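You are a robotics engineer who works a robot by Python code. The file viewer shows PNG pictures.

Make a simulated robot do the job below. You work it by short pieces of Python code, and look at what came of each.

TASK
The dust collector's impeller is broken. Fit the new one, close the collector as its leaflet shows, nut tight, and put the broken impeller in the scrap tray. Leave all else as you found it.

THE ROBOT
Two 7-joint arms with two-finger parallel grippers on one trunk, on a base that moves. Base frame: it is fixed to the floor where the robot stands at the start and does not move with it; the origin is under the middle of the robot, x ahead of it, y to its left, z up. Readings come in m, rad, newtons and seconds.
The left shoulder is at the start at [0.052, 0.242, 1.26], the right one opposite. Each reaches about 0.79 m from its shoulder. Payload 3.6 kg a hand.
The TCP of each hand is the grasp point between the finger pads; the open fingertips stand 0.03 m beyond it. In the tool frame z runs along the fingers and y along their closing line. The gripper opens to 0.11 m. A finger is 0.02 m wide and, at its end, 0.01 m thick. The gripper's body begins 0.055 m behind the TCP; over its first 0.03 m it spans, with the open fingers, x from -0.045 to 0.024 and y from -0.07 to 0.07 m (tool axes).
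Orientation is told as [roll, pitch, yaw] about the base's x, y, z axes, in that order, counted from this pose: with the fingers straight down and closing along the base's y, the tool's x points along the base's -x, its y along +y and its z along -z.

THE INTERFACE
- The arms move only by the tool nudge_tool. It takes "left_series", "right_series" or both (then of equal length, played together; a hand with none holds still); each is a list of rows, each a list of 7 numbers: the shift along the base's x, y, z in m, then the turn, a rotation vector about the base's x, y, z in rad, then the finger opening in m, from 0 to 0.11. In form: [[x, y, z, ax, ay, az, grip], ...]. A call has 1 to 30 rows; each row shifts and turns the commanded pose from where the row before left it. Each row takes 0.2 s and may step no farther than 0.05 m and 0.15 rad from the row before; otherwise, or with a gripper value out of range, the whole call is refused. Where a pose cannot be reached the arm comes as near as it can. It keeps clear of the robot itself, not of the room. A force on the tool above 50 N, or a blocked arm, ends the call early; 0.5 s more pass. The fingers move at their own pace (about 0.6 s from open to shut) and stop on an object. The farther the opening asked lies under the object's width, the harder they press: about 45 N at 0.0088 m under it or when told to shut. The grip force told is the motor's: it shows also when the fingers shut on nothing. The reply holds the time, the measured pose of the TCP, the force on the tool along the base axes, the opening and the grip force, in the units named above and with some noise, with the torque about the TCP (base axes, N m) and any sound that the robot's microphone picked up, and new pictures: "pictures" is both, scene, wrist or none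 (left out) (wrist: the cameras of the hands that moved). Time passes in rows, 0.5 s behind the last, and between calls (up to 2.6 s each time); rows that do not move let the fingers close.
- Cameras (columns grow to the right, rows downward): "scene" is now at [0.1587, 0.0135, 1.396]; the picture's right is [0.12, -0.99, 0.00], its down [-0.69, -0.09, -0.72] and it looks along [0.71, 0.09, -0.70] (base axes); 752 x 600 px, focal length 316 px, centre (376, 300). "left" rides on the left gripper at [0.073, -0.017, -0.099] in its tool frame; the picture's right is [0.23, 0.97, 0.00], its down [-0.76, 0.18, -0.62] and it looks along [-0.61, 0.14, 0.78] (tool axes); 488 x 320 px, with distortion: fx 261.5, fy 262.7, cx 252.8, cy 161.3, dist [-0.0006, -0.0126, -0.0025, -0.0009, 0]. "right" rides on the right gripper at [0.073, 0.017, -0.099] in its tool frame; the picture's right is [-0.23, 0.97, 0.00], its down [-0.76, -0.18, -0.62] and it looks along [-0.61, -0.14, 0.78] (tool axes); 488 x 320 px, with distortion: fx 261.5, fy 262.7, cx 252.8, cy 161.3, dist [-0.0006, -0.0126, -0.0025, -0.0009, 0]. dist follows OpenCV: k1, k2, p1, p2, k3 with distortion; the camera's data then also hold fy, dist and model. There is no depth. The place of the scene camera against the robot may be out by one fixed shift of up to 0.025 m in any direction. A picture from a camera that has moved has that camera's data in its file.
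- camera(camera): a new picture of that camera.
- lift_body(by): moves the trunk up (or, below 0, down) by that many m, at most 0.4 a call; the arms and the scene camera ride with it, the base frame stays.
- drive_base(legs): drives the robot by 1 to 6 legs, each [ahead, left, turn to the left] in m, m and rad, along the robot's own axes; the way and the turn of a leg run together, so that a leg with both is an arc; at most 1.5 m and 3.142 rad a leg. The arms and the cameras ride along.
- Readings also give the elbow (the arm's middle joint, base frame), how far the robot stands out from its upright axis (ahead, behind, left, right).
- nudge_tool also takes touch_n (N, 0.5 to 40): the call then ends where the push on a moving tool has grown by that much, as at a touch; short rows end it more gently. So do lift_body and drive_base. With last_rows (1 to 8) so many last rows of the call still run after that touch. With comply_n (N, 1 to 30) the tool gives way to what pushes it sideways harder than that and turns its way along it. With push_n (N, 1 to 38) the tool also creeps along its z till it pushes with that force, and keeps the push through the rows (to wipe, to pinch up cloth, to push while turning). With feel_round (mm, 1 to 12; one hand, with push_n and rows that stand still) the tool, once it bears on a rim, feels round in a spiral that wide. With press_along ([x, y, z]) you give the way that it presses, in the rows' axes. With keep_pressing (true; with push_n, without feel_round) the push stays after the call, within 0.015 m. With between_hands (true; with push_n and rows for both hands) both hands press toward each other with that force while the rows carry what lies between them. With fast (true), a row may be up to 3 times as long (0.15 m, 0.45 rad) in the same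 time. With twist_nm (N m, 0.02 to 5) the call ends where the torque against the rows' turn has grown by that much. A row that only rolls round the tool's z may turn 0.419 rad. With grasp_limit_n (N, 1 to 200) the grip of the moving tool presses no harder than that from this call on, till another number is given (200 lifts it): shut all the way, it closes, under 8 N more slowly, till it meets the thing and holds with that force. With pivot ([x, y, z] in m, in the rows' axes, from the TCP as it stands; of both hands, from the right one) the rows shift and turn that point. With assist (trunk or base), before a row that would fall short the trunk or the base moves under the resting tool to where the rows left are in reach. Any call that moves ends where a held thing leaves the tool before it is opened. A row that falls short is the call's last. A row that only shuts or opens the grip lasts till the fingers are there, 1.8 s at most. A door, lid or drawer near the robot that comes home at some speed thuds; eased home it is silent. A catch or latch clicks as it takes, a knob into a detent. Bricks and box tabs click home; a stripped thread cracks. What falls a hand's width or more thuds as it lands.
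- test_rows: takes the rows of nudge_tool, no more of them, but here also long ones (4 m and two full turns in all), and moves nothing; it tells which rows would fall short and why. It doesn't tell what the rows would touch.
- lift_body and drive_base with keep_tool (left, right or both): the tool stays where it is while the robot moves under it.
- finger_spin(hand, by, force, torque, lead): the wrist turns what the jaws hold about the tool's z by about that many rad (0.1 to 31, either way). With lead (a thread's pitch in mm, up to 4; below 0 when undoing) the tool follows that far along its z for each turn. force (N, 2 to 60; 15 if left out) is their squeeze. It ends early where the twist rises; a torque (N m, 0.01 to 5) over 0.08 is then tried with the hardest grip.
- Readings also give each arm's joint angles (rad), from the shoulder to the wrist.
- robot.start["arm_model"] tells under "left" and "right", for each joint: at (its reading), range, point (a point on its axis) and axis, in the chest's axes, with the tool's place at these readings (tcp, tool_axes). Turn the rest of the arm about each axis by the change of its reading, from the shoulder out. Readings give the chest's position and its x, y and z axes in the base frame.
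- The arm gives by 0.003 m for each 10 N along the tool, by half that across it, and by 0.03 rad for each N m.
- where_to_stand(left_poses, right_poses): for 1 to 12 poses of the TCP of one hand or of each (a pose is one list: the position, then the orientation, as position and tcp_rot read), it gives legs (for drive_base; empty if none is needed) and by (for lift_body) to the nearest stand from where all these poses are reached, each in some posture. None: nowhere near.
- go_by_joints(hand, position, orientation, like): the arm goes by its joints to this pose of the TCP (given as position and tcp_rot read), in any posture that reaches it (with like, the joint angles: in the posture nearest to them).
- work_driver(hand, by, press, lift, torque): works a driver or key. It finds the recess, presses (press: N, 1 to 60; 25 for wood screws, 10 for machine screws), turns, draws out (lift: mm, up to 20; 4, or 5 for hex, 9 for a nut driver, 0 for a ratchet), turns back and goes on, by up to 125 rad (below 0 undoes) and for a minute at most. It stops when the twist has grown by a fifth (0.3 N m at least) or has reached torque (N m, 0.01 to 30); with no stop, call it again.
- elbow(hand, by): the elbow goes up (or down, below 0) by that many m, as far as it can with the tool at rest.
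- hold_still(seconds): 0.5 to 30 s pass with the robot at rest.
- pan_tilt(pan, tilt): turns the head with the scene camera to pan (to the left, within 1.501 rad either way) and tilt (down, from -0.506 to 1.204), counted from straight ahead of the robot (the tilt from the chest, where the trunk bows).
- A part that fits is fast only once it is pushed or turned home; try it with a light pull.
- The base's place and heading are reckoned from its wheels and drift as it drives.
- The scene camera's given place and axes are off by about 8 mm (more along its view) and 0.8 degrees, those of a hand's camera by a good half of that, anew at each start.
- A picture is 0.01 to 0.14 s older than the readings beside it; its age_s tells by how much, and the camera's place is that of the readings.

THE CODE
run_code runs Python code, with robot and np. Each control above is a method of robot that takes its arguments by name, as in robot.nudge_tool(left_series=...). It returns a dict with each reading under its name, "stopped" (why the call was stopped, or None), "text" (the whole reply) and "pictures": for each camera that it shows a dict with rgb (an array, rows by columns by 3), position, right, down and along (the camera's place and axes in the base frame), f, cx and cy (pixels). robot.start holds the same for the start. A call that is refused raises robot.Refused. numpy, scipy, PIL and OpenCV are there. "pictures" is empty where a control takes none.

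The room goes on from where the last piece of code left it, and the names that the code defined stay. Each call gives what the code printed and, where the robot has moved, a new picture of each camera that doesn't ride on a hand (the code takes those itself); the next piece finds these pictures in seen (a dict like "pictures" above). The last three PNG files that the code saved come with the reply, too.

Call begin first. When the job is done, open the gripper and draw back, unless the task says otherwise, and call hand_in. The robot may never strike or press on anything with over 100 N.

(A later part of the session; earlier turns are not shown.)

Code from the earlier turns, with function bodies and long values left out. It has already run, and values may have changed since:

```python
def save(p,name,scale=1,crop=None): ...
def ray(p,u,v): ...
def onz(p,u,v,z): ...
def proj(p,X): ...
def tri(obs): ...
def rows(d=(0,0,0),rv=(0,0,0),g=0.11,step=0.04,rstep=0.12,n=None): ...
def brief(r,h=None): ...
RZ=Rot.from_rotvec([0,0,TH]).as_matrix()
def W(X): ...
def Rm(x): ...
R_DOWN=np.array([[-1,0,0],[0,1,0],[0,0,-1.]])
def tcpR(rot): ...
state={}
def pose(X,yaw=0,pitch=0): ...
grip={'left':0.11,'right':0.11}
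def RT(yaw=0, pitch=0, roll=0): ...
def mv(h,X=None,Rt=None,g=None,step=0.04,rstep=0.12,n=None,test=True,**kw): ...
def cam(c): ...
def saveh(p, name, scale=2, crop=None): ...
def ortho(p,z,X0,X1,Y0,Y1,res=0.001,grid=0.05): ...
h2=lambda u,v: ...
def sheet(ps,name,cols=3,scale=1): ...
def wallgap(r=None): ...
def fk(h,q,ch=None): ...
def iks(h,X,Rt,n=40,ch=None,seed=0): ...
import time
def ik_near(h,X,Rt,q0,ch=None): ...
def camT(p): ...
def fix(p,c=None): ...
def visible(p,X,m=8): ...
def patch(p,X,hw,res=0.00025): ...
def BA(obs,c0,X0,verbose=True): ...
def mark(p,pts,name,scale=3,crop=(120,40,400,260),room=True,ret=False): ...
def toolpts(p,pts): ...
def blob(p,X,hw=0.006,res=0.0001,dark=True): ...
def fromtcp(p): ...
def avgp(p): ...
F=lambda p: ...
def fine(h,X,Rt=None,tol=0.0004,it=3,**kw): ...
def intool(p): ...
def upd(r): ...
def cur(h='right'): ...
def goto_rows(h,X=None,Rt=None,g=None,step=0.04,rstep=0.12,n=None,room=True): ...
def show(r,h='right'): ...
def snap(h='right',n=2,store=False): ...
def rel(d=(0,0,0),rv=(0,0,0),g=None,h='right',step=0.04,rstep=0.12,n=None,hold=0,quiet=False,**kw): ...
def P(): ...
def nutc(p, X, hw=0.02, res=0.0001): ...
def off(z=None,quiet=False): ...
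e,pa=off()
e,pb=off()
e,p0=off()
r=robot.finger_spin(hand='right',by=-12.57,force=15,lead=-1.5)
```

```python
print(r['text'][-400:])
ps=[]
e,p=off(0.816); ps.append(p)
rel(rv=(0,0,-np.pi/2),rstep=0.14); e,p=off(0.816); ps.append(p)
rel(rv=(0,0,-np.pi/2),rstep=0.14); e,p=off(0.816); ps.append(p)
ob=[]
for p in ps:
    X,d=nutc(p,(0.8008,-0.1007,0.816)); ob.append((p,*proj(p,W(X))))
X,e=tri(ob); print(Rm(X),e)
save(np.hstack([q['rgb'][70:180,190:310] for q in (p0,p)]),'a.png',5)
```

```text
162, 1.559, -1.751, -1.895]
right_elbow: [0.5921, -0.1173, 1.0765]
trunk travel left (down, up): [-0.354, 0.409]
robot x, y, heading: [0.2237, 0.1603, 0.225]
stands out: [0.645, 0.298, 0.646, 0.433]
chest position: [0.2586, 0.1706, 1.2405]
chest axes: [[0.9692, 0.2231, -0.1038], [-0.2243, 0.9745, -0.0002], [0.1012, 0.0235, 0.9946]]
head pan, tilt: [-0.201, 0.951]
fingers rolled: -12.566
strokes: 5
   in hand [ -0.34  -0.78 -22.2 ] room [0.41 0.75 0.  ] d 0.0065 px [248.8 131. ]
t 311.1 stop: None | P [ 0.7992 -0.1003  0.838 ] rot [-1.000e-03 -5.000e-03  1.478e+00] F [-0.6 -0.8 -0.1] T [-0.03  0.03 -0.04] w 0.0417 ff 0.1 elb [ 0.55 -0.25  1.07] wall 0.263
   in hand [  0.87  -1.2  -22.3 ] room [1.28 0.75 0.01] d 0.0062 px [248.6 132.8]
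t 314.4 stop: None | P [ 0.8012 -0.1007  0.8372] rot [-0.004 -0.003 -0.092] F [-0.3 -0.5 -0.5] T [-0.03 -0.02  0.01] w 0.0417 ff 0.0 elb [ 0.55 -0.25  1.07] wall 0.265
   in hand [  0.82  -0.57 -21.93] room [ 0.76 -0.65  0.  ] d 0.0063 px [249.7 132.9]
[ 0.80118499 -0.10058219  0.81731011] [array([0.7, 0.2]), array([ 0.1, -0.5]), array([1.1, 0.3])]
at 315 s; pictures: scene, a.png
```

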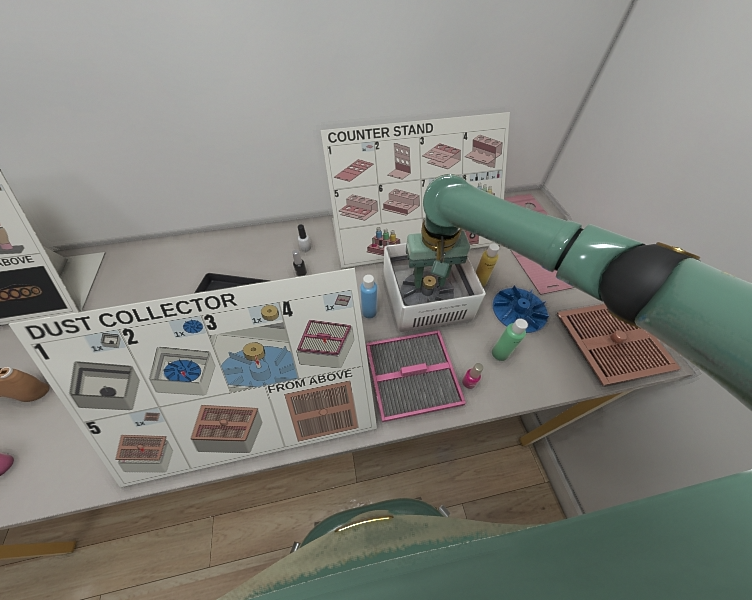

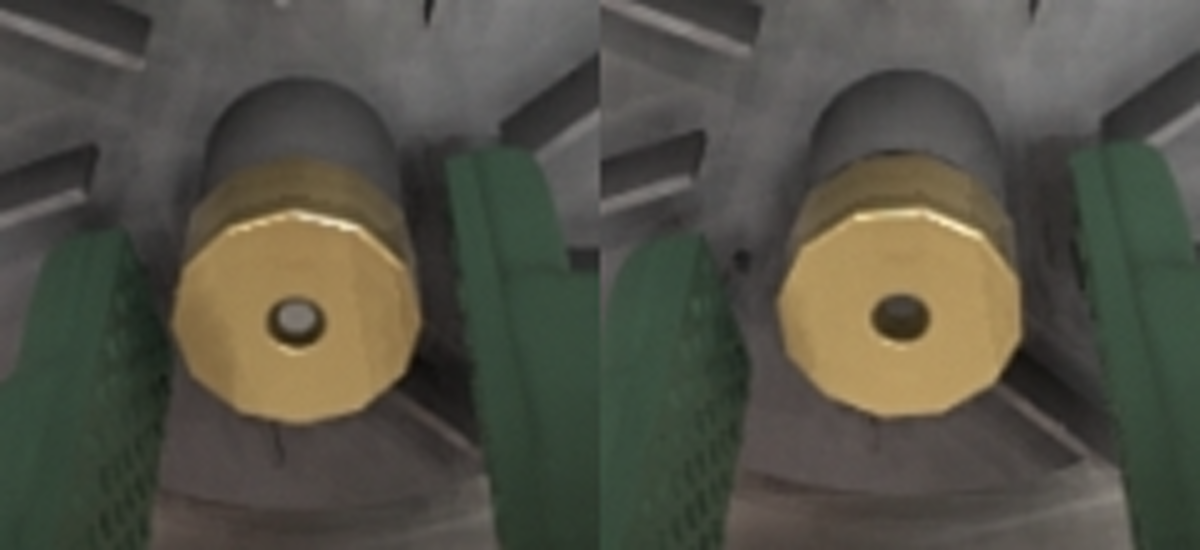

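```python
t0=time.time()
r=robot.finger_spin(hand='right',by=-18.85,force=15,lead=-1.4); upd(r); show(r); grip['right']=r['right_grip_width']
print(r['text'][-200:], time.time()-t0)
p=cam('right'); save(p,'a.png',5,(170,60,330,190))
```

```text
t 350.8 stop: it has come off its thread and is still held | P [ 0.802  -0.1006  0.8444] rot [-1.00e-03  1.00e-02 -2.52e+00] F [-0.8  0.2 -0.9] T [-0.02  0.02  0.01] w 0.0255 ff 12.8 elb [ 0.55 -0.25  1.07] wall 0.263
    {'fingers rolled': -10.123, 'strokes': 4}
0.9692, 0.2231, -0.1044], [-0.2243, 0.9745, -0.0001], [0.1017, 0.0235, 0.9945]]
head pan, tilt: [-0.201, 0.951]
fingers rolled: -10.123
strokes: 4
stopped: it has come off its thread and is still held 32.23610281944275
at 351 s; pictures: scene, a.png
```

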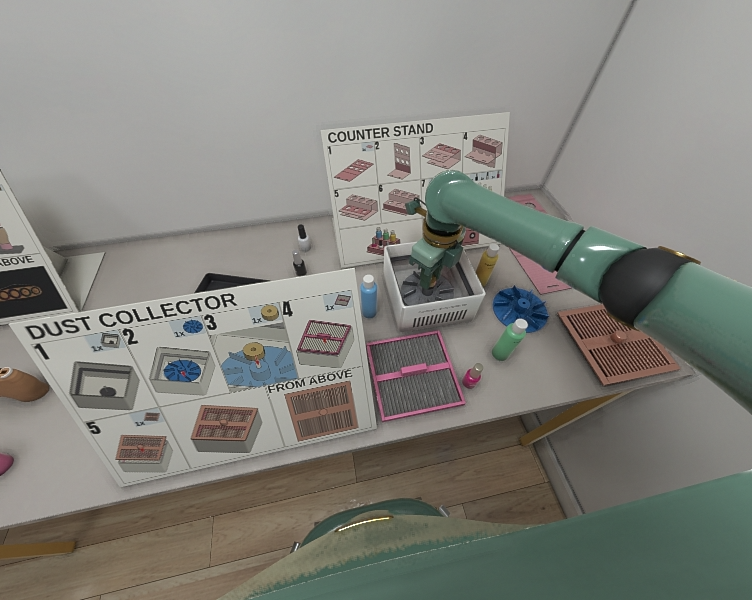

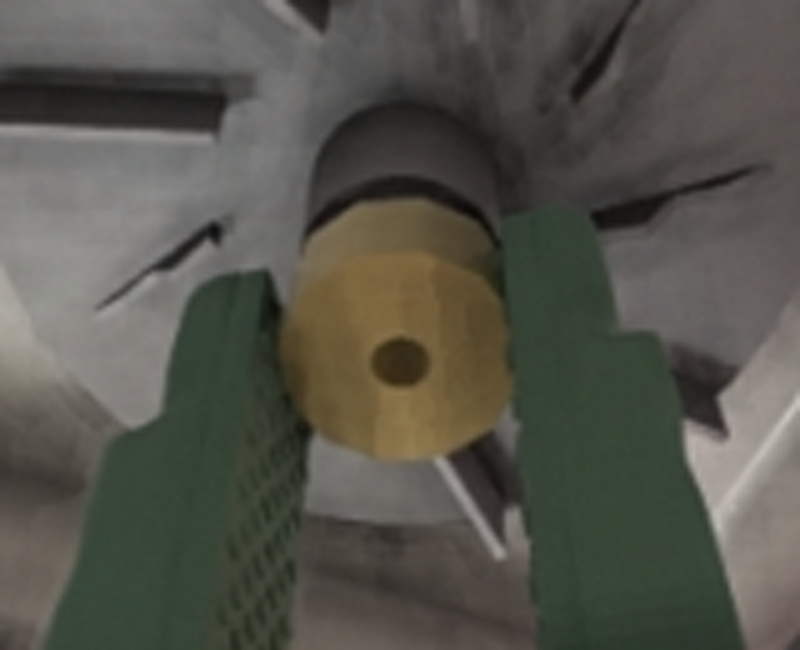

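```python
N_off=P().copy()
r=rel((0,0,0.012),g=0.0,step=0.002,hold=3,touch_n=5,grasp_limit_n=25)
assert not r['stopped']
rel((0,0,0.085),step=0.02)
rel(rv=(0,0,-3.763),rstep=0.145)
p=snap(); save(p,'a.png',2); print(state['right_joint angles'])
```

```text
t 352.8 stop: None | P [ 0.8014 -0.1012  0.8566] rot [-2.00e-03  8.00e-03 -2.52e+00] F [-0.1  0.3 -0.6] T [ 0.02 -0.01  0.  ] w 0.0253 ff 21.8 elb [ 0.55 -0.25  1.07] wall 0.259
    {'right_mean force': [0.36, 0.07, -0.76]}
t 354.3 stop: None | P [ 0.8017 -0.1025  0.9415] rot [-1.000e-03  8.000e-03 -2.522e+00] F [ 0.1 -0.3 -0.1] T [ 0.03 -0.02 -0.01] w 0.0253 ff 22.0 elb [ 0.56 -0.27  1.11] wall 0.240
t 359.9 stop: None | P [ 0.8006 -0.1014  0.9428] rot [-0.002  0.008  0.005] F [-0.5  0.  -0.1] T [-0.01  0.   -0.02] w 0.0253 ff 21.7 elb [ 0.58 -0.28  1.16] wall 0.235
[1.374, 0.59, -1.421, 1.363, 1.908, -1.822, 1.339]
at 360 s; pictures: scene, a.png
```

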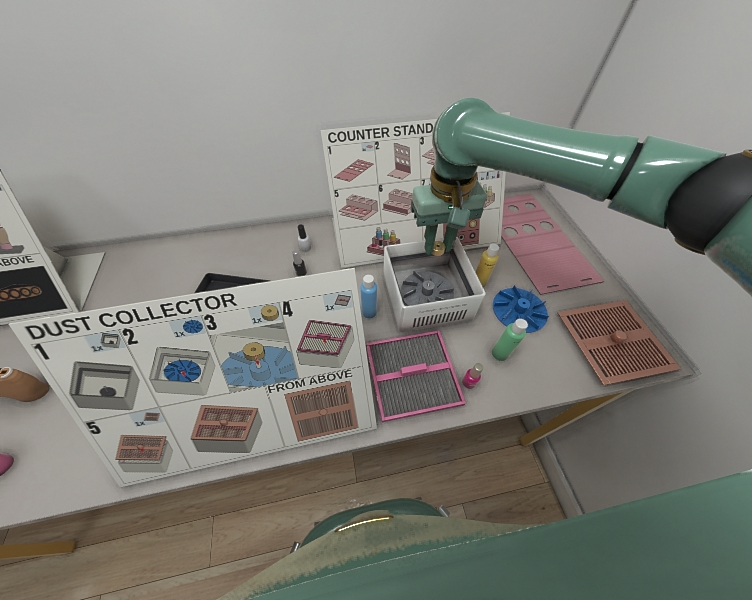

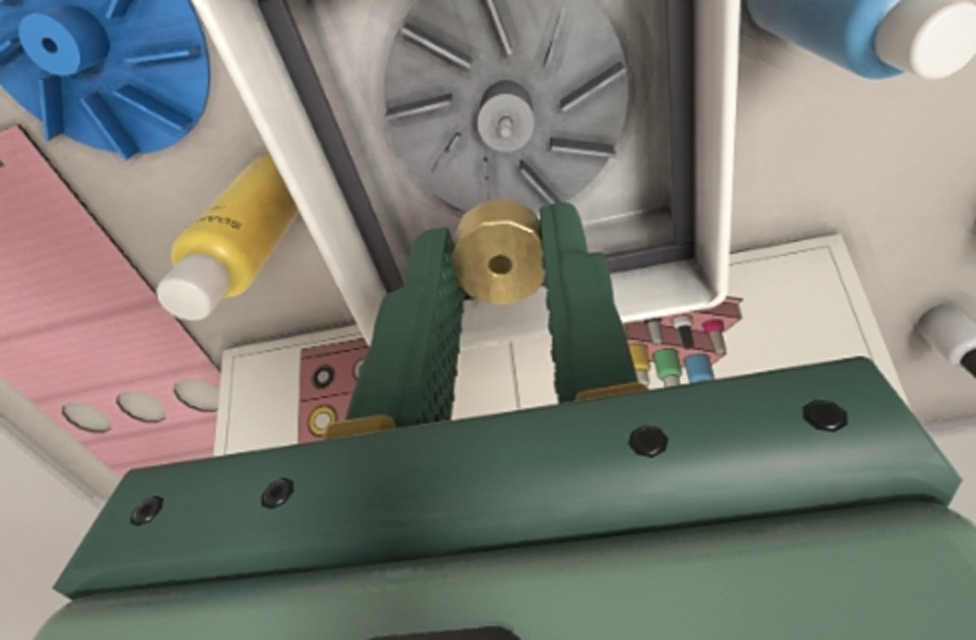

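```python
mv('right',(0.68,-0.29,0.95),RT(0),step=0.03)
mv('right',(0.575,-0.315,0.93),RT(0),step=0.03)
mv('right',(0.575,-0.315,0.815),RT(0),step=0.02)
r=rel((0,0,-0.026),step=0.002,touch_n=3)
N_park=P().copy()
p=snap(); save(p,'a.png',2)
```

```text
t 362.5 stop: None | P [ 0.6814 -0.2894  0.9498] rot [0.    0.004 0.005] F [ 0.2  0.1 -1. ] T [-0.03  0.01 -0.01] w 0.0253 ff 21.3 elb [ 0.43 -0.42  1.19] wall 0.101
t 363.7 stop: None | P [ 0.5756 -0.3155  0.9297] rot [-0.002 -0.    -0.004] F [-0.5  0.8 -0.8] T [-0.02  0.01 -0.01] w 0.0253 ff 21.3 elb [ 0.34 -0.44  1.22] wall 0.079
t 365.3 stop: None | P [ 0.5726 -0.3139  0.8146] rot [0.008 0.002 0.003] F [-0.4  0.4 -0.7] T [ 0.02 -0.   -0.02] w 0.0253 ff 21.8 elb [ 0.38 -0.43  1.18] wall 0.089
t 368.4 stop: stopped in row 13 (right hand): the force on the tool changed by as much as was asked; the commanded pose now lies on the row's line, as far along as the tool got | P [ 0.5725 -0.3136  0.7926] rot [0.007 0.002 0.004] F [ 0.3  0.2 -0.8] T [-0.01 -0.04  0.01] w 0.0253 ff 22.0 elb [ 0.38 -0.43  1.17] wall 0.094
    {'stopped in row 13 (right hand)': "the force on the tool changed by as much as was asked; the commanded pose now lies on the row's line, as far along as the tool got"}
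at 369 s; pictures: scene, a.png
```

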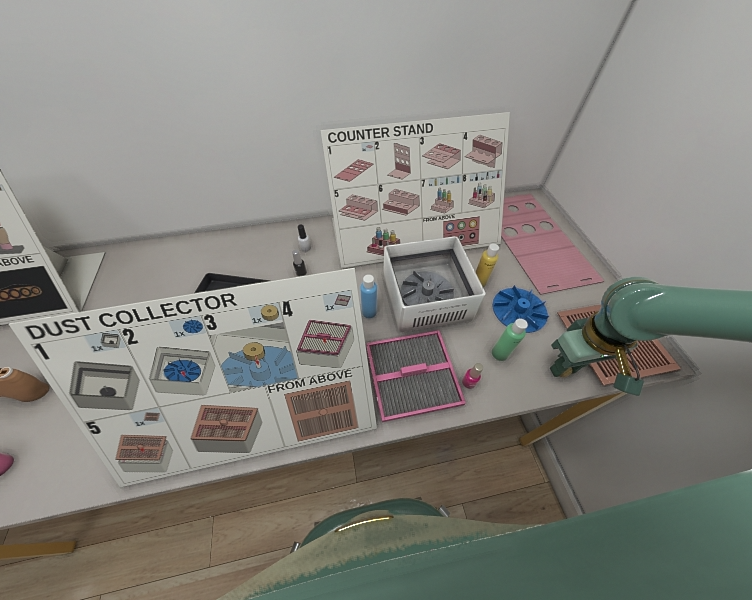

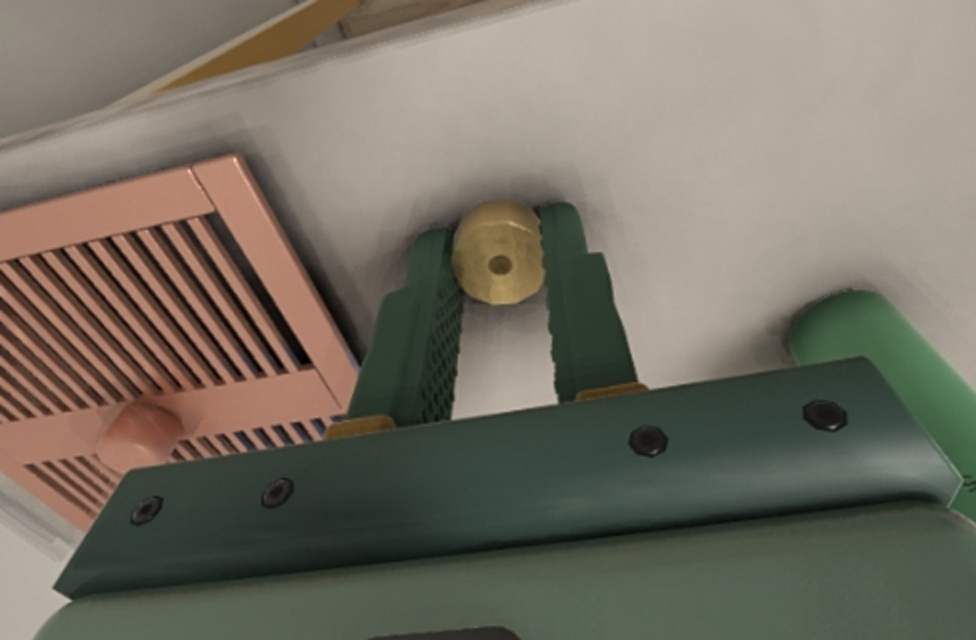

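```python
mv('right',(0.555,-0.31,0.85),RT(0),step=0.02)
mv('right',(0.55,-0.20,0.87),RT(0),step=0.02)
mv('right',(0.55,-0.195,0.81),RT(0),step=0.012,touch_n=4)
r=rel((0,0,-0.022),step=0.002,touch_n=3)
N_park=P().copy()
p=snap(); save(p,'a.png',2)
```

```text
t 370.3 stop: None | P [ 0.5565 -0.3108  0.8494] rot [-0.002  0.001 -0.003] F [ 0.7 -1.2  0.1] T [-0.01  0.01 -0.03] w 0.0253 ff 21.8 elb [ 0.36 -0.44  1.2 ] wall 0.082
t 371.8 stop: None | P [ 0.55   -0.2009  0.8712] rot [-0.004 -0.    -0.004] F [-0.3 -0.  -0.3] T [-0.   -0.01  0.02] w 0.0253 ff 21.7 elb [ 0.4  -0.43  1.16] wall 0.097
t 374.9 stop: None | P [ 0.5493 -0.1943  0.8103] rot [-0.004 -0.007  0.006] F [ 0.2 -0.3 -1.2] T [-0.03  0.02 -0.02] w 0.0253 ff 21.9 elb [ 0.41 -0.41  1.13] wall 0.110
t 377.5 stop: stopped in row 10 (right hand): the force on the tool changed by as much as was asked; the commanded pose now lies on the row's line, as far along as the tool got | P [ 0.55   -0.194   0.7924] rot [-0.005 -0.007  0.004] F [ 0.1 -0.1  1.7] T [-0.02  0.   -0.04] w 0.0253 ff 21.8 elb [ 0.41 -0.41  1.12] wall 0.116
    {'stopped in row 10 (right hand)': "the force on the tool changed by as much as was asked; the commanded pose now lies on the row's line, as far along as the tool got"}
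at 378 s; pictures: scene, a.png
```

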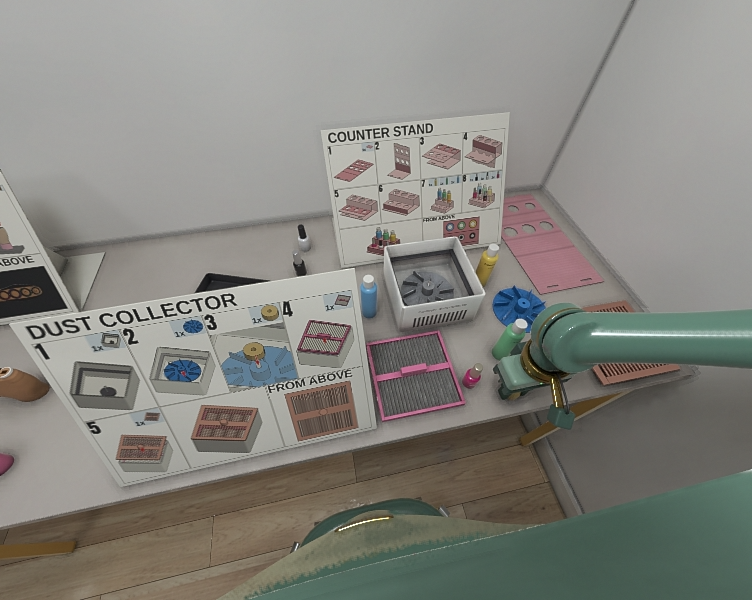

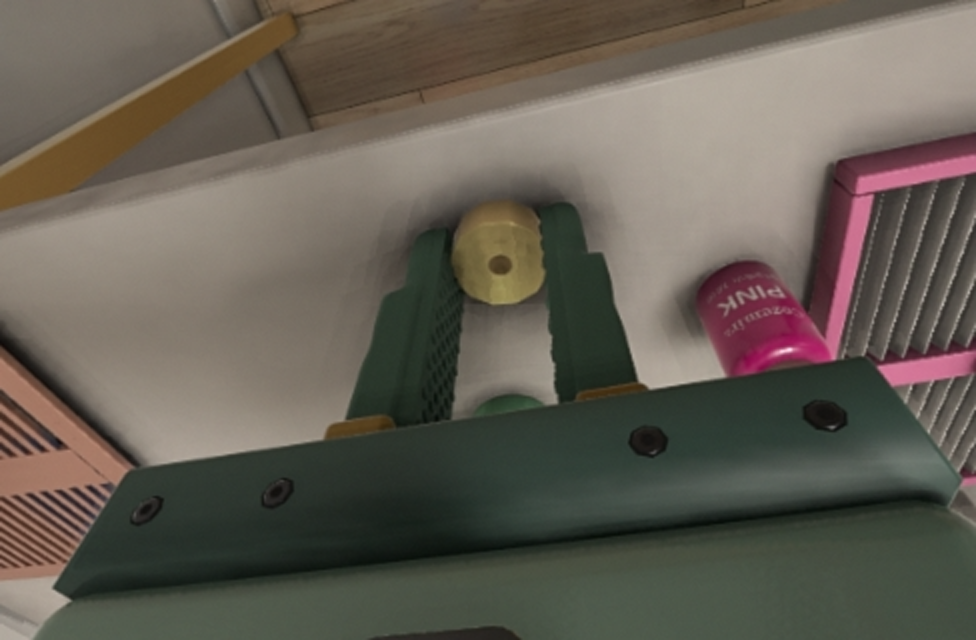

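```python
rel(g=0.038,n=1,hold=3)
rel((0,0,0.04),step=0.02); pNut=snap()
rel((0,0,0.11),step=0.03)
mv('right',(0.8008,-0.1007,0.94),RT(0),step=0.035)
HV=[]
for yaw in (1.5,-1.5,0):
    mv('right',(0.8008,-0.1007,0.86),RT(yaw),g=0.05,rstep=0.145); HV.append(snap(n=3))
save(np.vstack([np.hstack([ortho(p,z,0.78,0.82-1e-9,-0.121,-0.081-1e-9,0.0001,0.005)[:400,:400] for p in HV]) for z in (0.801,0.812)]),'b.png')
```

```text
t 379.2 stop: None | P [ 0.5508 -0.1933  0.7922] rot [ 0.001 -0.008  0.005] F [0.1 0.9 0.3] T [ 0.01  0.01 -0.04] w 0.0385 ff 0.0 elb [ 0.41 -0.41  1.12] wall 0.115
    {'right_mean force': [0.07, 0.09, 0.23]}
t 380.1 stop: None | P [ 0.5488 -0.1944  0.8323] rot [ 0.002 -0.006  0.006] F [ 0.9  0.3 -0.3] T [0.03 0.   0.  ] w 0.0385 ff 0.0 elb [ 0.41 -0.42  1.14] wall 0.105
t 381.8 stop: None | P [ 0.5488 -0.1932  0.9433] rot [ 0.001 -0.008  0.004] F [0.2 0.1 0.1] T [-0.02  0.01  0.  ] w 0.0385 ff 0.1 elb [ 0.39 -0.43  1.19] wall 0.091
t 383.8 stop: None | P [ 0.8016 -0.0997  0.9373] rot [-0.     0.003 -0.003] F [-0.9 -0.1  0.2] T [-0.02  0.   -0.04] w 0.0385 ff 0.1 elb [ 0.57 -0.28  1.14] wall 0.237
t 386.4 stop: None | P [ 0.8001 -0.102   0.861 ] rot [ 1.000e-03 -1.000e-03  1.508e+00] F [ 0.4  0.4 -0.4] T [-0.   -0.02 -0.02] w 0.0504 ff 0.0 elb [ 0.56 -0.26  1.1 ] wall 0.252
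t 391.6 stop: None | P [ 0.8014 -0.1008  0.8591] rot [-5.000e-03  1.000e-03 -1.508e+00] F [-0.1 -0.5  0. ] T [ 0.   -0.03 -0.01] w 0.0504 ff 0.0 elb [ 0.57 -0.26  1.11] wall 0.255
t 394.9 stop: None | P [ 0.8005 -0.1011  0.8598] rot [ 0.004 -0.002  0.003] F [ 0.6 -0.4 -0.7] T [-0.   -0.01 -0.04] w 0.0504 ff 0.0 elb [ 0.56 -0.26  1.1 ] wall 0.252
at 396 s; pictures: scene, b.png
```

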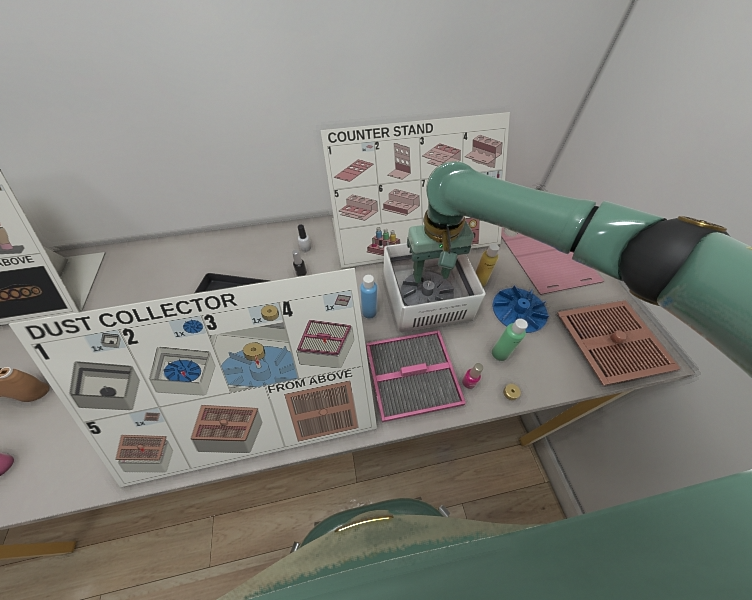

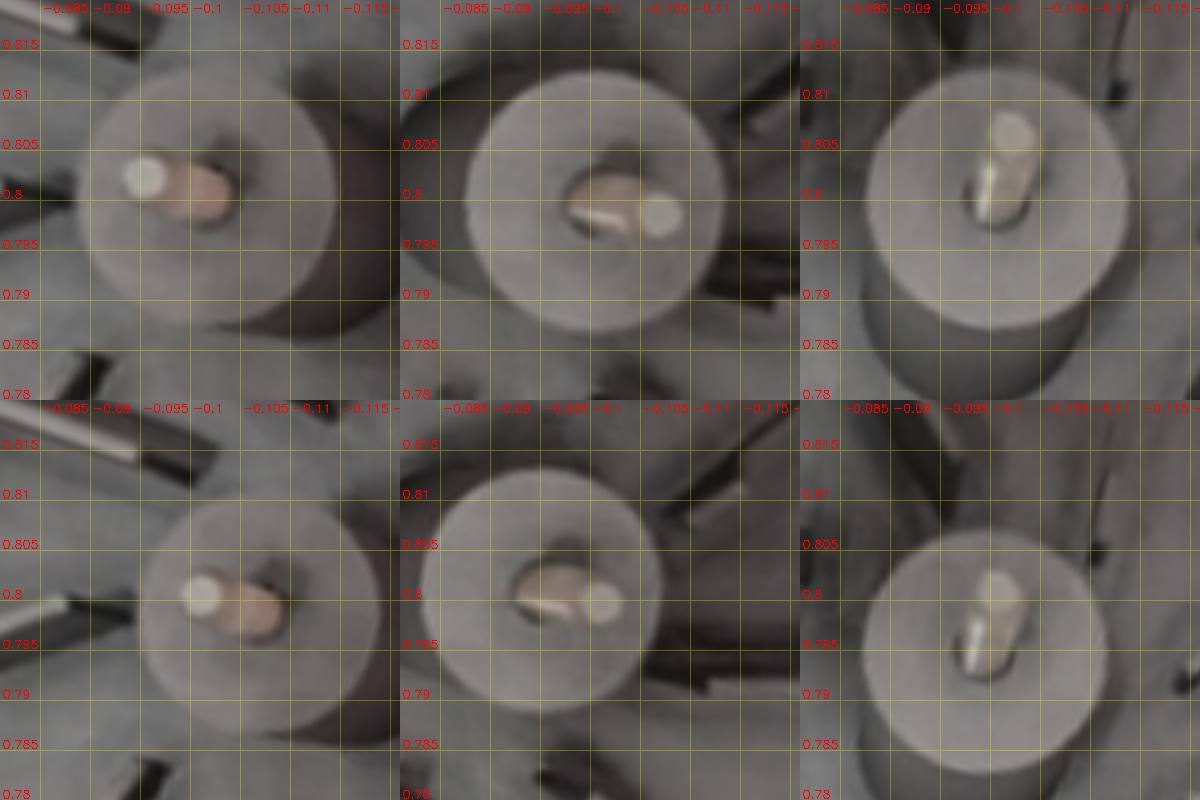

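```python
mv('right',(0.8005,-0.101,0.835),RT(0),g=0.034,step=0.02)
r=rel((0,0,-0.0145),step=0.002,touch_n=3)
if r['stopped']: rel((0,0,0.001))
rel(g=0.0,n=1,hold=6,grasp_limit_n=25)
pO0=snap(); O_grasp=P().copy(); O_q=state['right_joint angles']
save(pO0,'a.png',4,(150,50,350,200))
```

```text
t 396.5 stop: None | P [ 0.8016 -0.1013  0.836 ] rot [ 0.001 -0.002  0.001] F [ 0.9 -0.2  0. ] T [-0.01 -0.01  0.  ] w 0.0343 ff 0.0 elb [ 0.56 -0.25  1.09] wall 0.262
t 399.0 stop: stopped in row 8 (right hand): the force on the tool changed by as much as was asked; the commanded pose now lies on the row's line, as far along as the tool got | P [ 0.8008 -0.1001  0.8225] rot [ 0.003 -0.001  0.002] F [-0.8 -0.4  2.6] T [ 0.01 -0.03 -0.01] w 0.0343 ff 0.1 elb [ 0.56 -0.25  1.08] wall 0.267
    {'stopped in row 8 (right hand)': "the force on the tool changed by as much as was asked; the commanded pose now lies on the row's line, as far along as the tool got"}
t 399.4 stop: None | P [ 0.8   -0.1    0.823] rot [0.002 0.    0.002] F [-0.3  0.3 -0.3] T [ 0.01 -0.    0.  ] w 0.0343 ff 0.0 elb [ 0.56 -0.25  1.08] wall 0.267
t 401.4 stop: None | P [ 0.8015 -0.1003  0.8232] rot [ 0.002 -0.     0.001] F [-0.6 -0.6  0.6] T [ 0.01  0.01 -0.01] w 0.0249 ff 22.1 elb [ 0.56 -0.25  1.08] wall 0.267
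    {'right_mean force': [-0.21, -0.09, -0.14]}
at 402 s; pictures: scene, a.png
```

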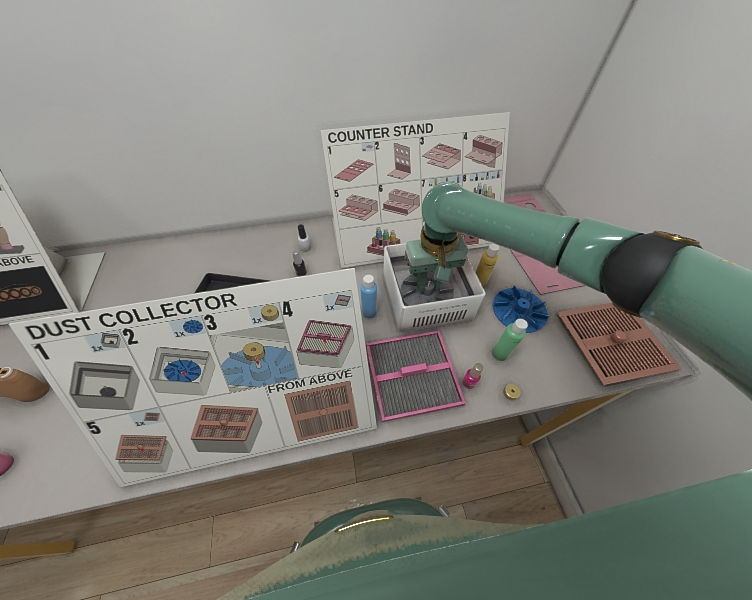

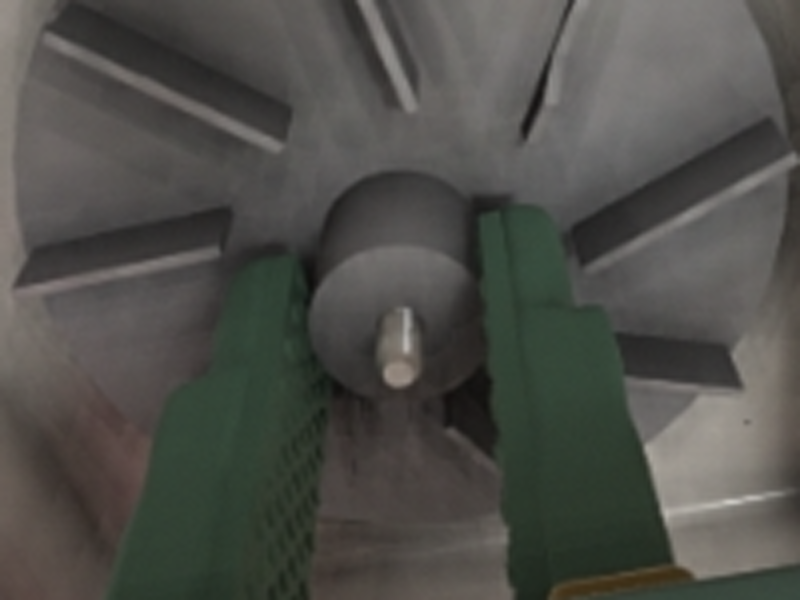

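```python
OREF=[pO0]
for dz in (0.012,0.012,0.009,0.006):
    r=rel((0,0,dz),step=0.002,hold=4,touch_n=6)
    OREF.append(snap())
    if r['stopped']: break
sheet(OREF,'a.png',3,1)
```

```text
t 404.1 stop: None | P [ 0.8001 -0.1004  0.8356] rot [0.    0.001 0.002] F [-0.6 -0.3 -0.4] T [0.01 0.01 0.02] w 0.0249 ff 21.9 elb [ 0.56 -0.25  1.09] wall 0.262
    {'right_mean force': [0.0, -0.19, -0.42]}
t 406.8 stop: None | P [ 0.8012 -0.1011  0.8482] rot [0.    0.001 0.   ] F [0.3 0.4 0.5] T [-0.01  0.    0.03] w 0.0249 ff 21.5 elb [ 0.56 -0.26  1.1 ] wall 0.258
    {'right_mean force': [-0.04, 0.08, -0.4]}
t 409.3 stop: None | P [ 0.8012 -0.1012  0.8565] rot [-0.001  0.001  0.001] F [ 0.6  0.3 -0.8] T [-0.03 -0.01 -0.03] w 0.0249 ff 22.2 elb [ 0.56 -0.26  1.1 ] wall 0.255
    {'right_mean force': [-0.15, 0.06, -0.4]}
t 411.4 stop: None | P [ 0.8015 -0.1016  0.863 ] rot [-0.     0.     0.001] F [-0.  -0.1 -0.3] T [ 0.    0.02 -0.01] w 0.0249 ff 21.7 elb [ 0.56 -0.26  1.1 ] wall 0.253
    {'right_mean force': [-0.24, 0.09, -0.39]}
at 412 s; pictures: scene, a.png
```

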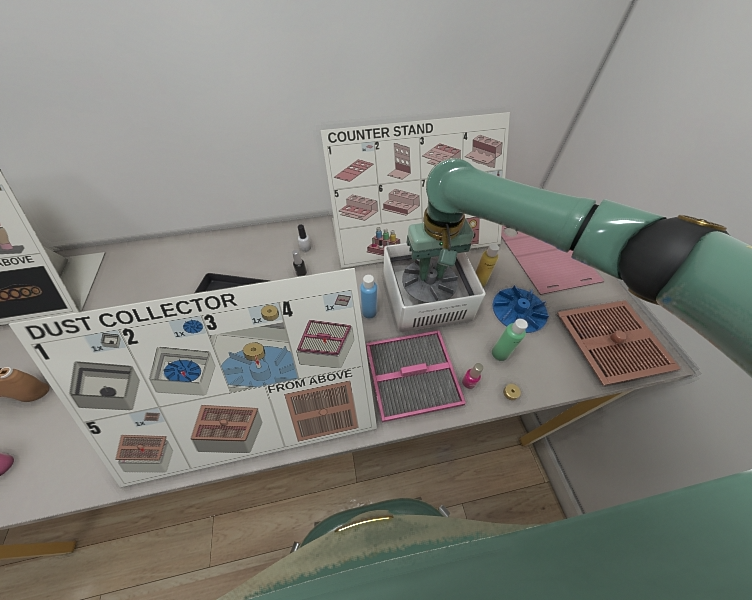

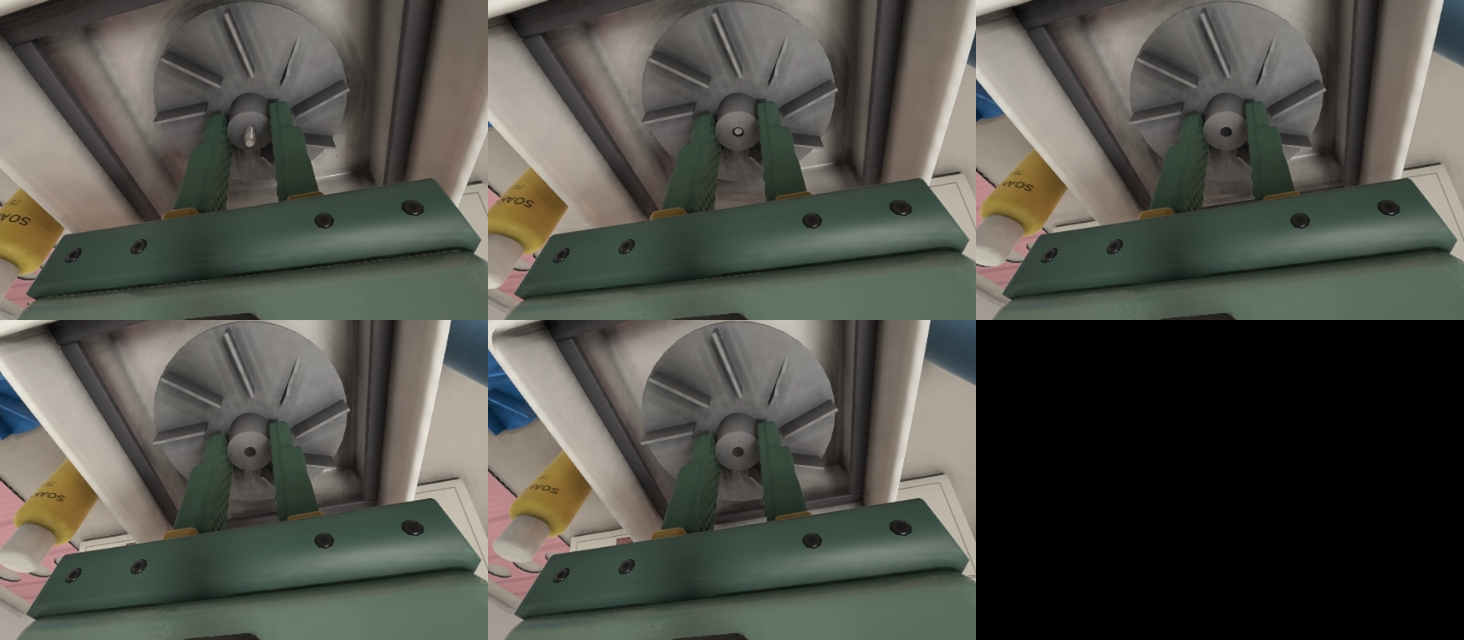

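```python
rel((0,0,0.10),step=0.02)
mv('right',(0.60,-0.30,0.96),RT(np.pi/2),step=0.03,rstep=0.12)
mv('right',(0.589,-0.302,0.93),RT(np.pi/2),step=0.02)
mv('right',(0.589,-0.302,0.84),RT(np.pi/2),step=0.01,touch_n=3)
p=snap(); save(p,'a.png',2)
```

```text
t 413.4 stop: None | P [ 0.7997 -0.1009  0.9635] rot [0.002 0.001 0.   ] F [-0.1 -0.3 -1. ] T [-0.01  0.    0.04] w 0.0249 ff 21.9 elb [ 0.57 -0.28  1.15] wall 0.231
t 416.6 stop: None | P [ 0.6006 -0.3008  0.9594] rot [-0.004 -0.005  1.568] F [-0.1  0.  -0.3] T [-0.02  0.01 -0.01] w 0.0249 ff 21.7 elb [ 0.36 -0.44  1.22] wall 0.079
t 417.4 stop: None | P [ 0.5893 -0.3014  0.9307] rot [-0.000e+00  1.000e-03  1.574e+00] F [ 0.7 -0.1 -0.6] T [-0.   -0.01  0.03] w 0.0249 ff 22.0 elb [ 0.35 -0.44  1.21] wall 0.079
t 421.4 stop: None | P [ 0.5891 -0.3021  0.8384] rot [ 0.    -0.     1.573] F [ 0.1  0.8 -0.1] T [0.01 0.02 0.04] w 0.0249 ff 21.9 elb [ 0.37 -0.43  1.17] wall 0.088
at 422 s; pictures: scene, a.png
```

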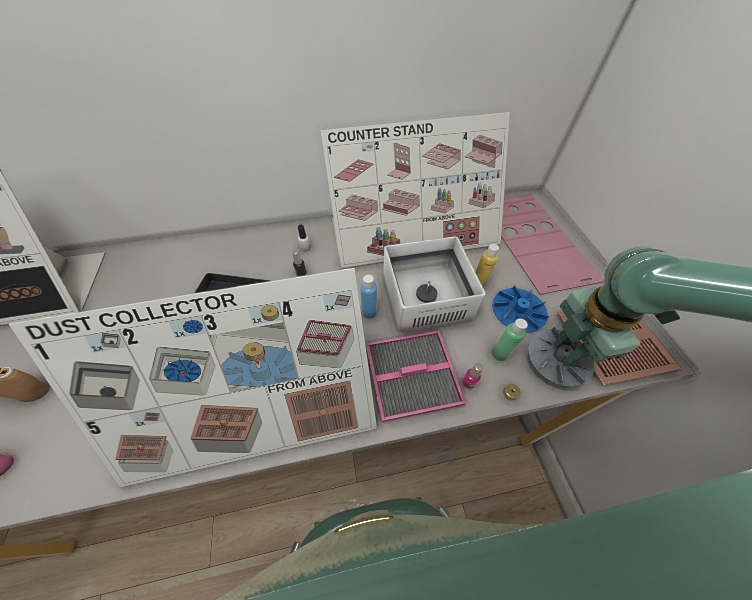

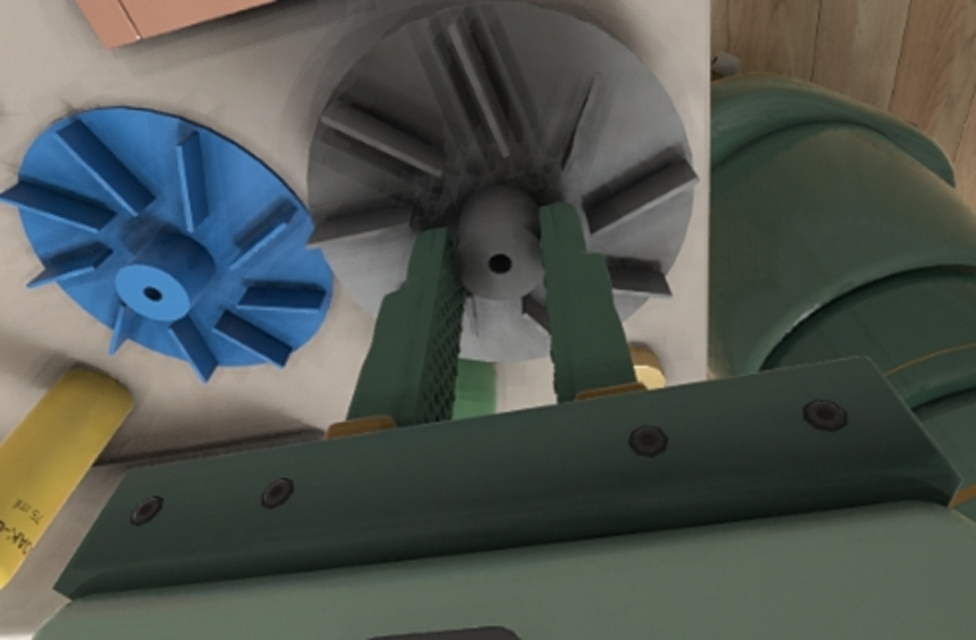

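```python
r=rel((0,0,-0.036),step=0.002,touch_n=3)
O_park=P().copy(); assert r['stopped'] and O_park[2]<0.812
rel(g=0.036,n=1,hold=3)
rel((0,0,0.03),step=0.02); pOld=snap()
rel((0,0,0.12),step=0.03)
mv('right',(0.8008,-0.101,0.95),RT(0),step=0.035,rstep=0.14)
mv('right',(0.8008,-0.101,0.90),RT(0),g=0.08); pH0=snap(n=4)
mv('right',(0.8008,-0.101,0.86),RT(0),g=0.06); pH1=snap(n=3)
save(pOld,'c.png',2); save(pH0,'a.png',2); save(pH1,'b.png',5,(170,40,330,170))
```

```text
t 426.2 stop: stopped in row 18 (right hand): the force on the tool changed by as much as was asked; the commanded pose now lies on the row's line, as far along as the tool got | P [ 0.5888 -0.3027  0.8053] rot [0.000e+00 1.000e-03 1.572e+00] F [-1.   0.1  1.9] T [0.03 0.1  0.02] w 0.0249 ff 21.6 elb [ 0.37 -0.42  1.15] wall 0.094
    {'stopped in row 18 (right hand)': "the force on the tool changed by as much as was asked; the commanded pose now lies on the row's line, as far along as the tool got"}
t 427.4 stop: None | P [ 0.5887 -0.3027  0.8057] rot [1.000e-03 1.000e-03 1.573e+00] F [-0.4 -0.2  1.1] T [-0.01  0.06  0.  ] w 0.036 ff 0.0 elb [ 0.37 -0.43  1.15] wall 0.094
    {'right_mean force': [-0.28, 0.24, 1.11]}
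t 428.2 stop: None | P [ 0.5885 -0.3032  0.8356] rot [-1.000e-03  2.000e-03  1.574e+00] F [ 0.5  0.4 -0.6] T [-0.01  0.01 -0.02] w 0.036 ff 0.1 elb [ 0.37 -0.43  1.17] wall 0.088
t 430.1 stop: None | P [ 0.5901 -0.3026  0.9556] rot [-1.000e-03  1.000e-03  1.573e+00] F [0.1 0.5 1. ] T [-0.01  0.02  0.02] w 0.036 ff 0.0 elb [ 0.35 -0.44  1.22] wall 0.079
t 433.0 stop: None | P [ 0.7994 -0.1006  0.9505] rot [-0.     0.002 -0.002] F [ 0.2  0.7 -0.6] T [-0.03  0.02 -0.02] w 0.036 ff 0.0 elb [ 0.57 -0.28  1.14] wall 0.234
t 434.0 stop: None | P [ 0.8011 -0.1006  0.8989] rot [-0.002 -0.002 -0.004] F [-0.3  0.2 -0.5] T [ 0.02 -0.01  0.01] w 0.0797 ff 0.1 elb [ 0.57 -0.27  1.12] wall 0.245
t 435.9 stop: None | P [ 0.801  -0.1013  0.8591] rot [ 0.005 -0.003 -0.004] F [-0.6 -0.1  0.4] T [-0.02  0.    0.04] w 0.0598 ff 0.1 elb [ 0.56 -0.26  1.09] wall 0.254
at 437 s; pictures: scene, c.png, a.png, b.png
```

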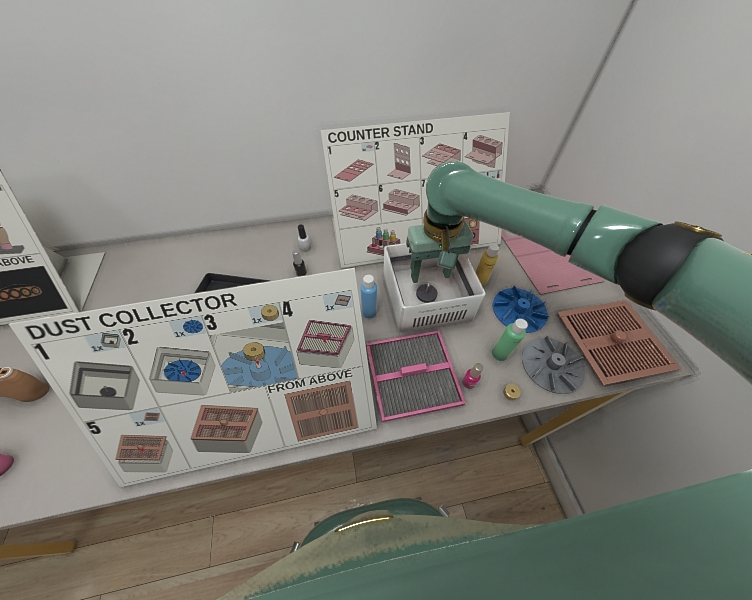

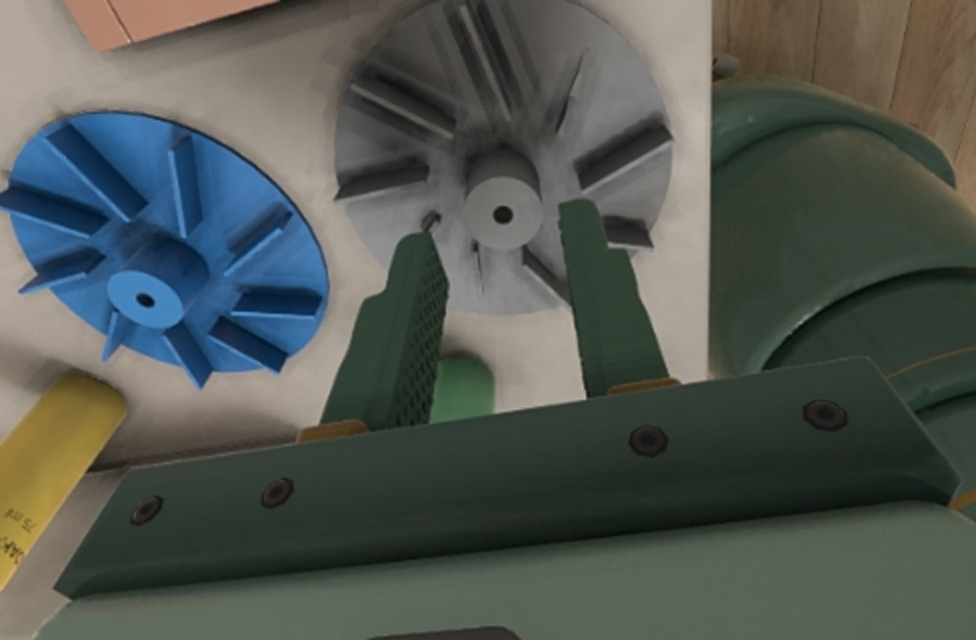

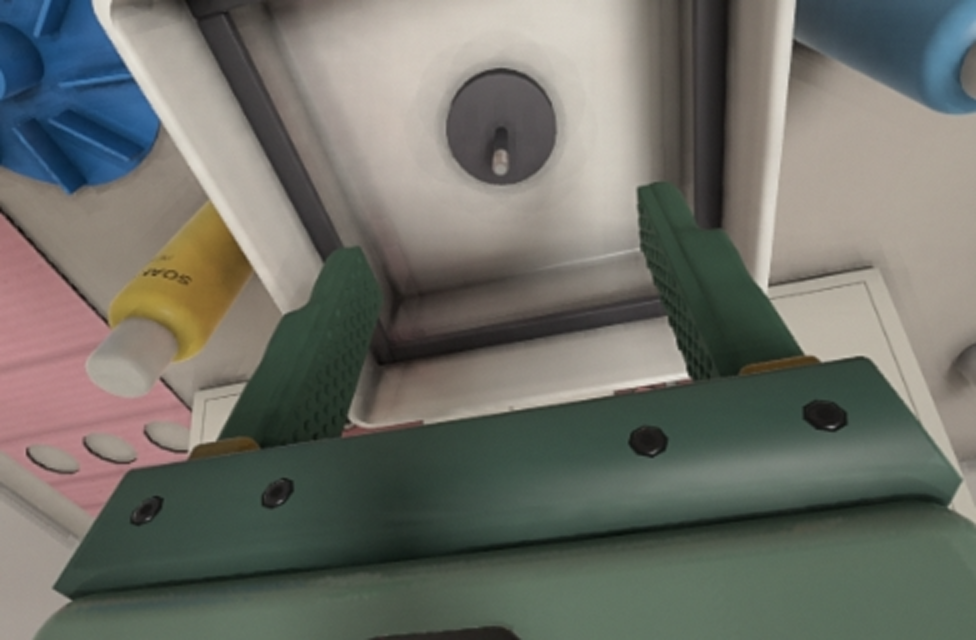

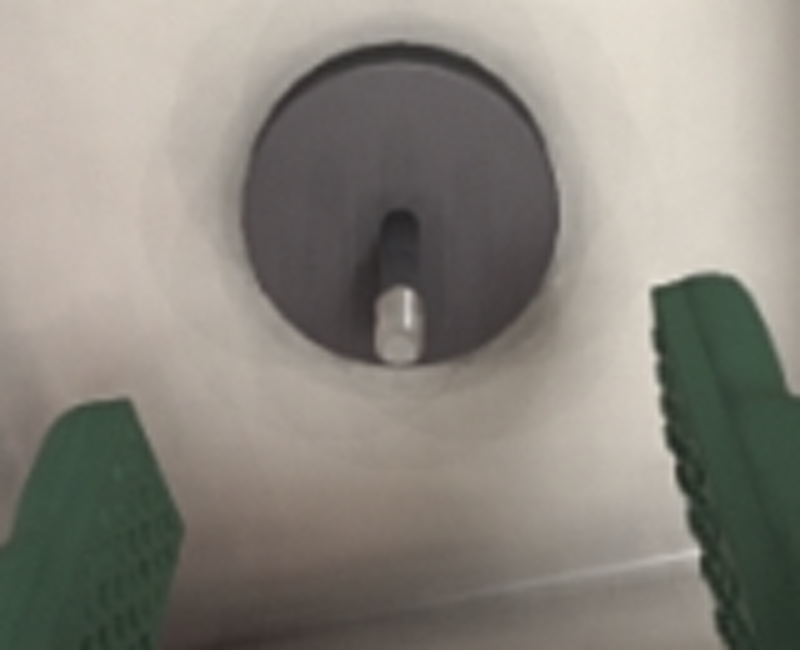

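```python
Xo,d=blob(intool(OREF[2]),(0,0,-0.0225),0.006); print('old hole in hand',Xo,d)
rel((0,0,0.08),step=0.03)
mv('right',(0.724,-0.2975,0.94),RT(0),g=0.036,step=0.035)
mv('right',(0.724,-0.2975,0.822),RT(0),step=0.025)
def holeoff(ztop,ref=np.array([0.0003,-0.0003])):
    p=snap(); X,d=blob(intool(p),(0,0,ztop-P()[2]),0.007)
    e=RZ.T@state['R']@R_DOWN.T@np.array([X[0]-ref[0],X[1]-ref[1],0]); print('   hole',(X*1000).round(2),round(d,4),'move',(e*1000).round(2)); return e*[1,1,0],p
e,p=holeoff(0.7845); rel(e)
rel((0,0,0.812-P()[2]),step=0.004,touch_n=3)
e,p=holeoff(0.7845)
if np.linalg.norm(e)>0.0007: rel(e)
r=rel((0,0,-0.008),step=0.002,touch_n=3)
if r['stopped']: rel((0,0,0.001))
rel(g=0.0,n=1,hold=6,grasp_limit_n=25)
pI0=snap(); I_grasp=P().copy()
rel((0,0,0.015),step=0.005); pI1=snap()
for p in (pI0,pI1): print(blob(intool(p),(0,0,-0.0225),0.006))
save(np.hstack([OREF[2]['rgb'][0:220,130:370],pI1['rgb'][0:220,130:370]]),'a.png',3)
```

```text
old hole in hand [ 0.00037546 -0.00039174 -0.0225    ] 0.006486953595756418
t 437.8 stop: None | P [ 0.801  -0.1005  0.9408] rot [ 0.005 -0.003 -0.001] F [ 0.3 -0.5 -0.1] T [0.02 0.03 0.03] w 0.0598 ff 0.1 elb [ 0.57 -0.27  1.13] wall 0.235
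t 439.7 stop: None | P [ 0.7235 -0.2977  0.9405] rot [-0.001 -0.004  0.006] F [-0.2 -0.3 -0.6] T [-0.03 -0.01  0.04] w 0.0365 ff 0.1 elb [ 0.45 -0.4   1.16] wall 0.117
t 441.2 stop: None | P [ 0.7254 -0.297   0.8215] rot [-0.     0.004 -0.002] F [-0.9  0.5  0.7] T [-0.03 -0.02  0.02] w 0.0365 ff 0.1 elb [ 0.46 -0.37  1.11] wall 0.144
   hole [ -0.63  -0.88 -36.45] 0.0063 move [-0.94 -0.58  0.  ]
t 442.2 stop: None | P [ 0.7244 -0.2981  0.8211] rot [-0.002  0.004 -0.003] F [ 0.   0.2 -0.4] T [-0.05  0.   -0.04] w 0.0365 ff 0.1 elb [ 0.46 -0.37  1.11] wall 0.144
t 443.3 stop: None | P [ 0.7242 -0.2981  0.8116] rot [-0.001  0.004 -0.001] F [ 0.8  0.1 -0.9] T [ 0.06  0.02 -0.01] w 0.0365 ff 0.1 elb [ 0.46 -0.37  1.1 ] wall 0.146
   hole [  0.57   0.36 -26.08] 0.0064 move [ 0.27  0.66 -0.  ]
t 444.1 stop: None | P [ 0.7234 -0.2989  0.8105] rot [-0.001  0.006 -0.002] F [ 0.2 -0.   0.1] T [0. 0. 0.] w 0.0365 ff 0.0 elb [ 0.46 -0.37  1.1 ] wall 0.146
t 445.6 stop: stopped in row 4 (right hand): the force on the tool changed by as much as was asked; the commanded pose now lies on the row's line, as far along as the tool got | P [ 0.724  -0.2978  0.806 ] rot [-0.     0.004 -0.003] F [-0.7 -0.   2. ] T [ 0.02 -0.02  0.05] w 0.0365 ff 0.0 elb [ 0.46 -0.37  1.1 ] wall 0.148
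    {'stopped in row 4 (right hand)': "the force on the tool changed by as much as was asked; the commanded pose now lies on the row's line, as far along as the tool got"}
t 446.0 stop: None | P [ 0.7246 -0.2971  0.8068] rot [ 0.001  0.004 -0.002] F [ 0.6 -0.5  0.4] T [ 0.01 -0.01  0.01] w 0.0365 ff 0.1 elb [ 0.46 -0.37  1.1 ] wall 0.148
t 448.2 stop: None | P [ 0.7244 -0.2972  0.8071] rot [-0.002  0.005 -0.002] F [0.  0.5 0.8] T [-0.03 -0.    0.  ] w 0.0249 ff 21.9 elb [ 0.46 -0.37  1.1 ] wall 0.148
    {'right_mean force': [0.19, 0.17, 0.56]}
t 449.7 stop: None | P [ 0.7245 -0.2979  0.8215] rot [-0.001  0.005 -0.003] F [-0.2  0.  -1.1] T [ 0.02 -0.03 -0.03] w 0.0249 ff 21.8 elb [ 0.46 -0.37  1.11] wall 0.143
(array([ 0.00113687, -0.00018843, -0.0225    ]), np.float64(0.0059984789350480934))
(array([ 0.00114956, -0.00017631, -0.0225    ]), np.float64(0.006005903454297876))
at 450 s; pictures: scene, a.png
```

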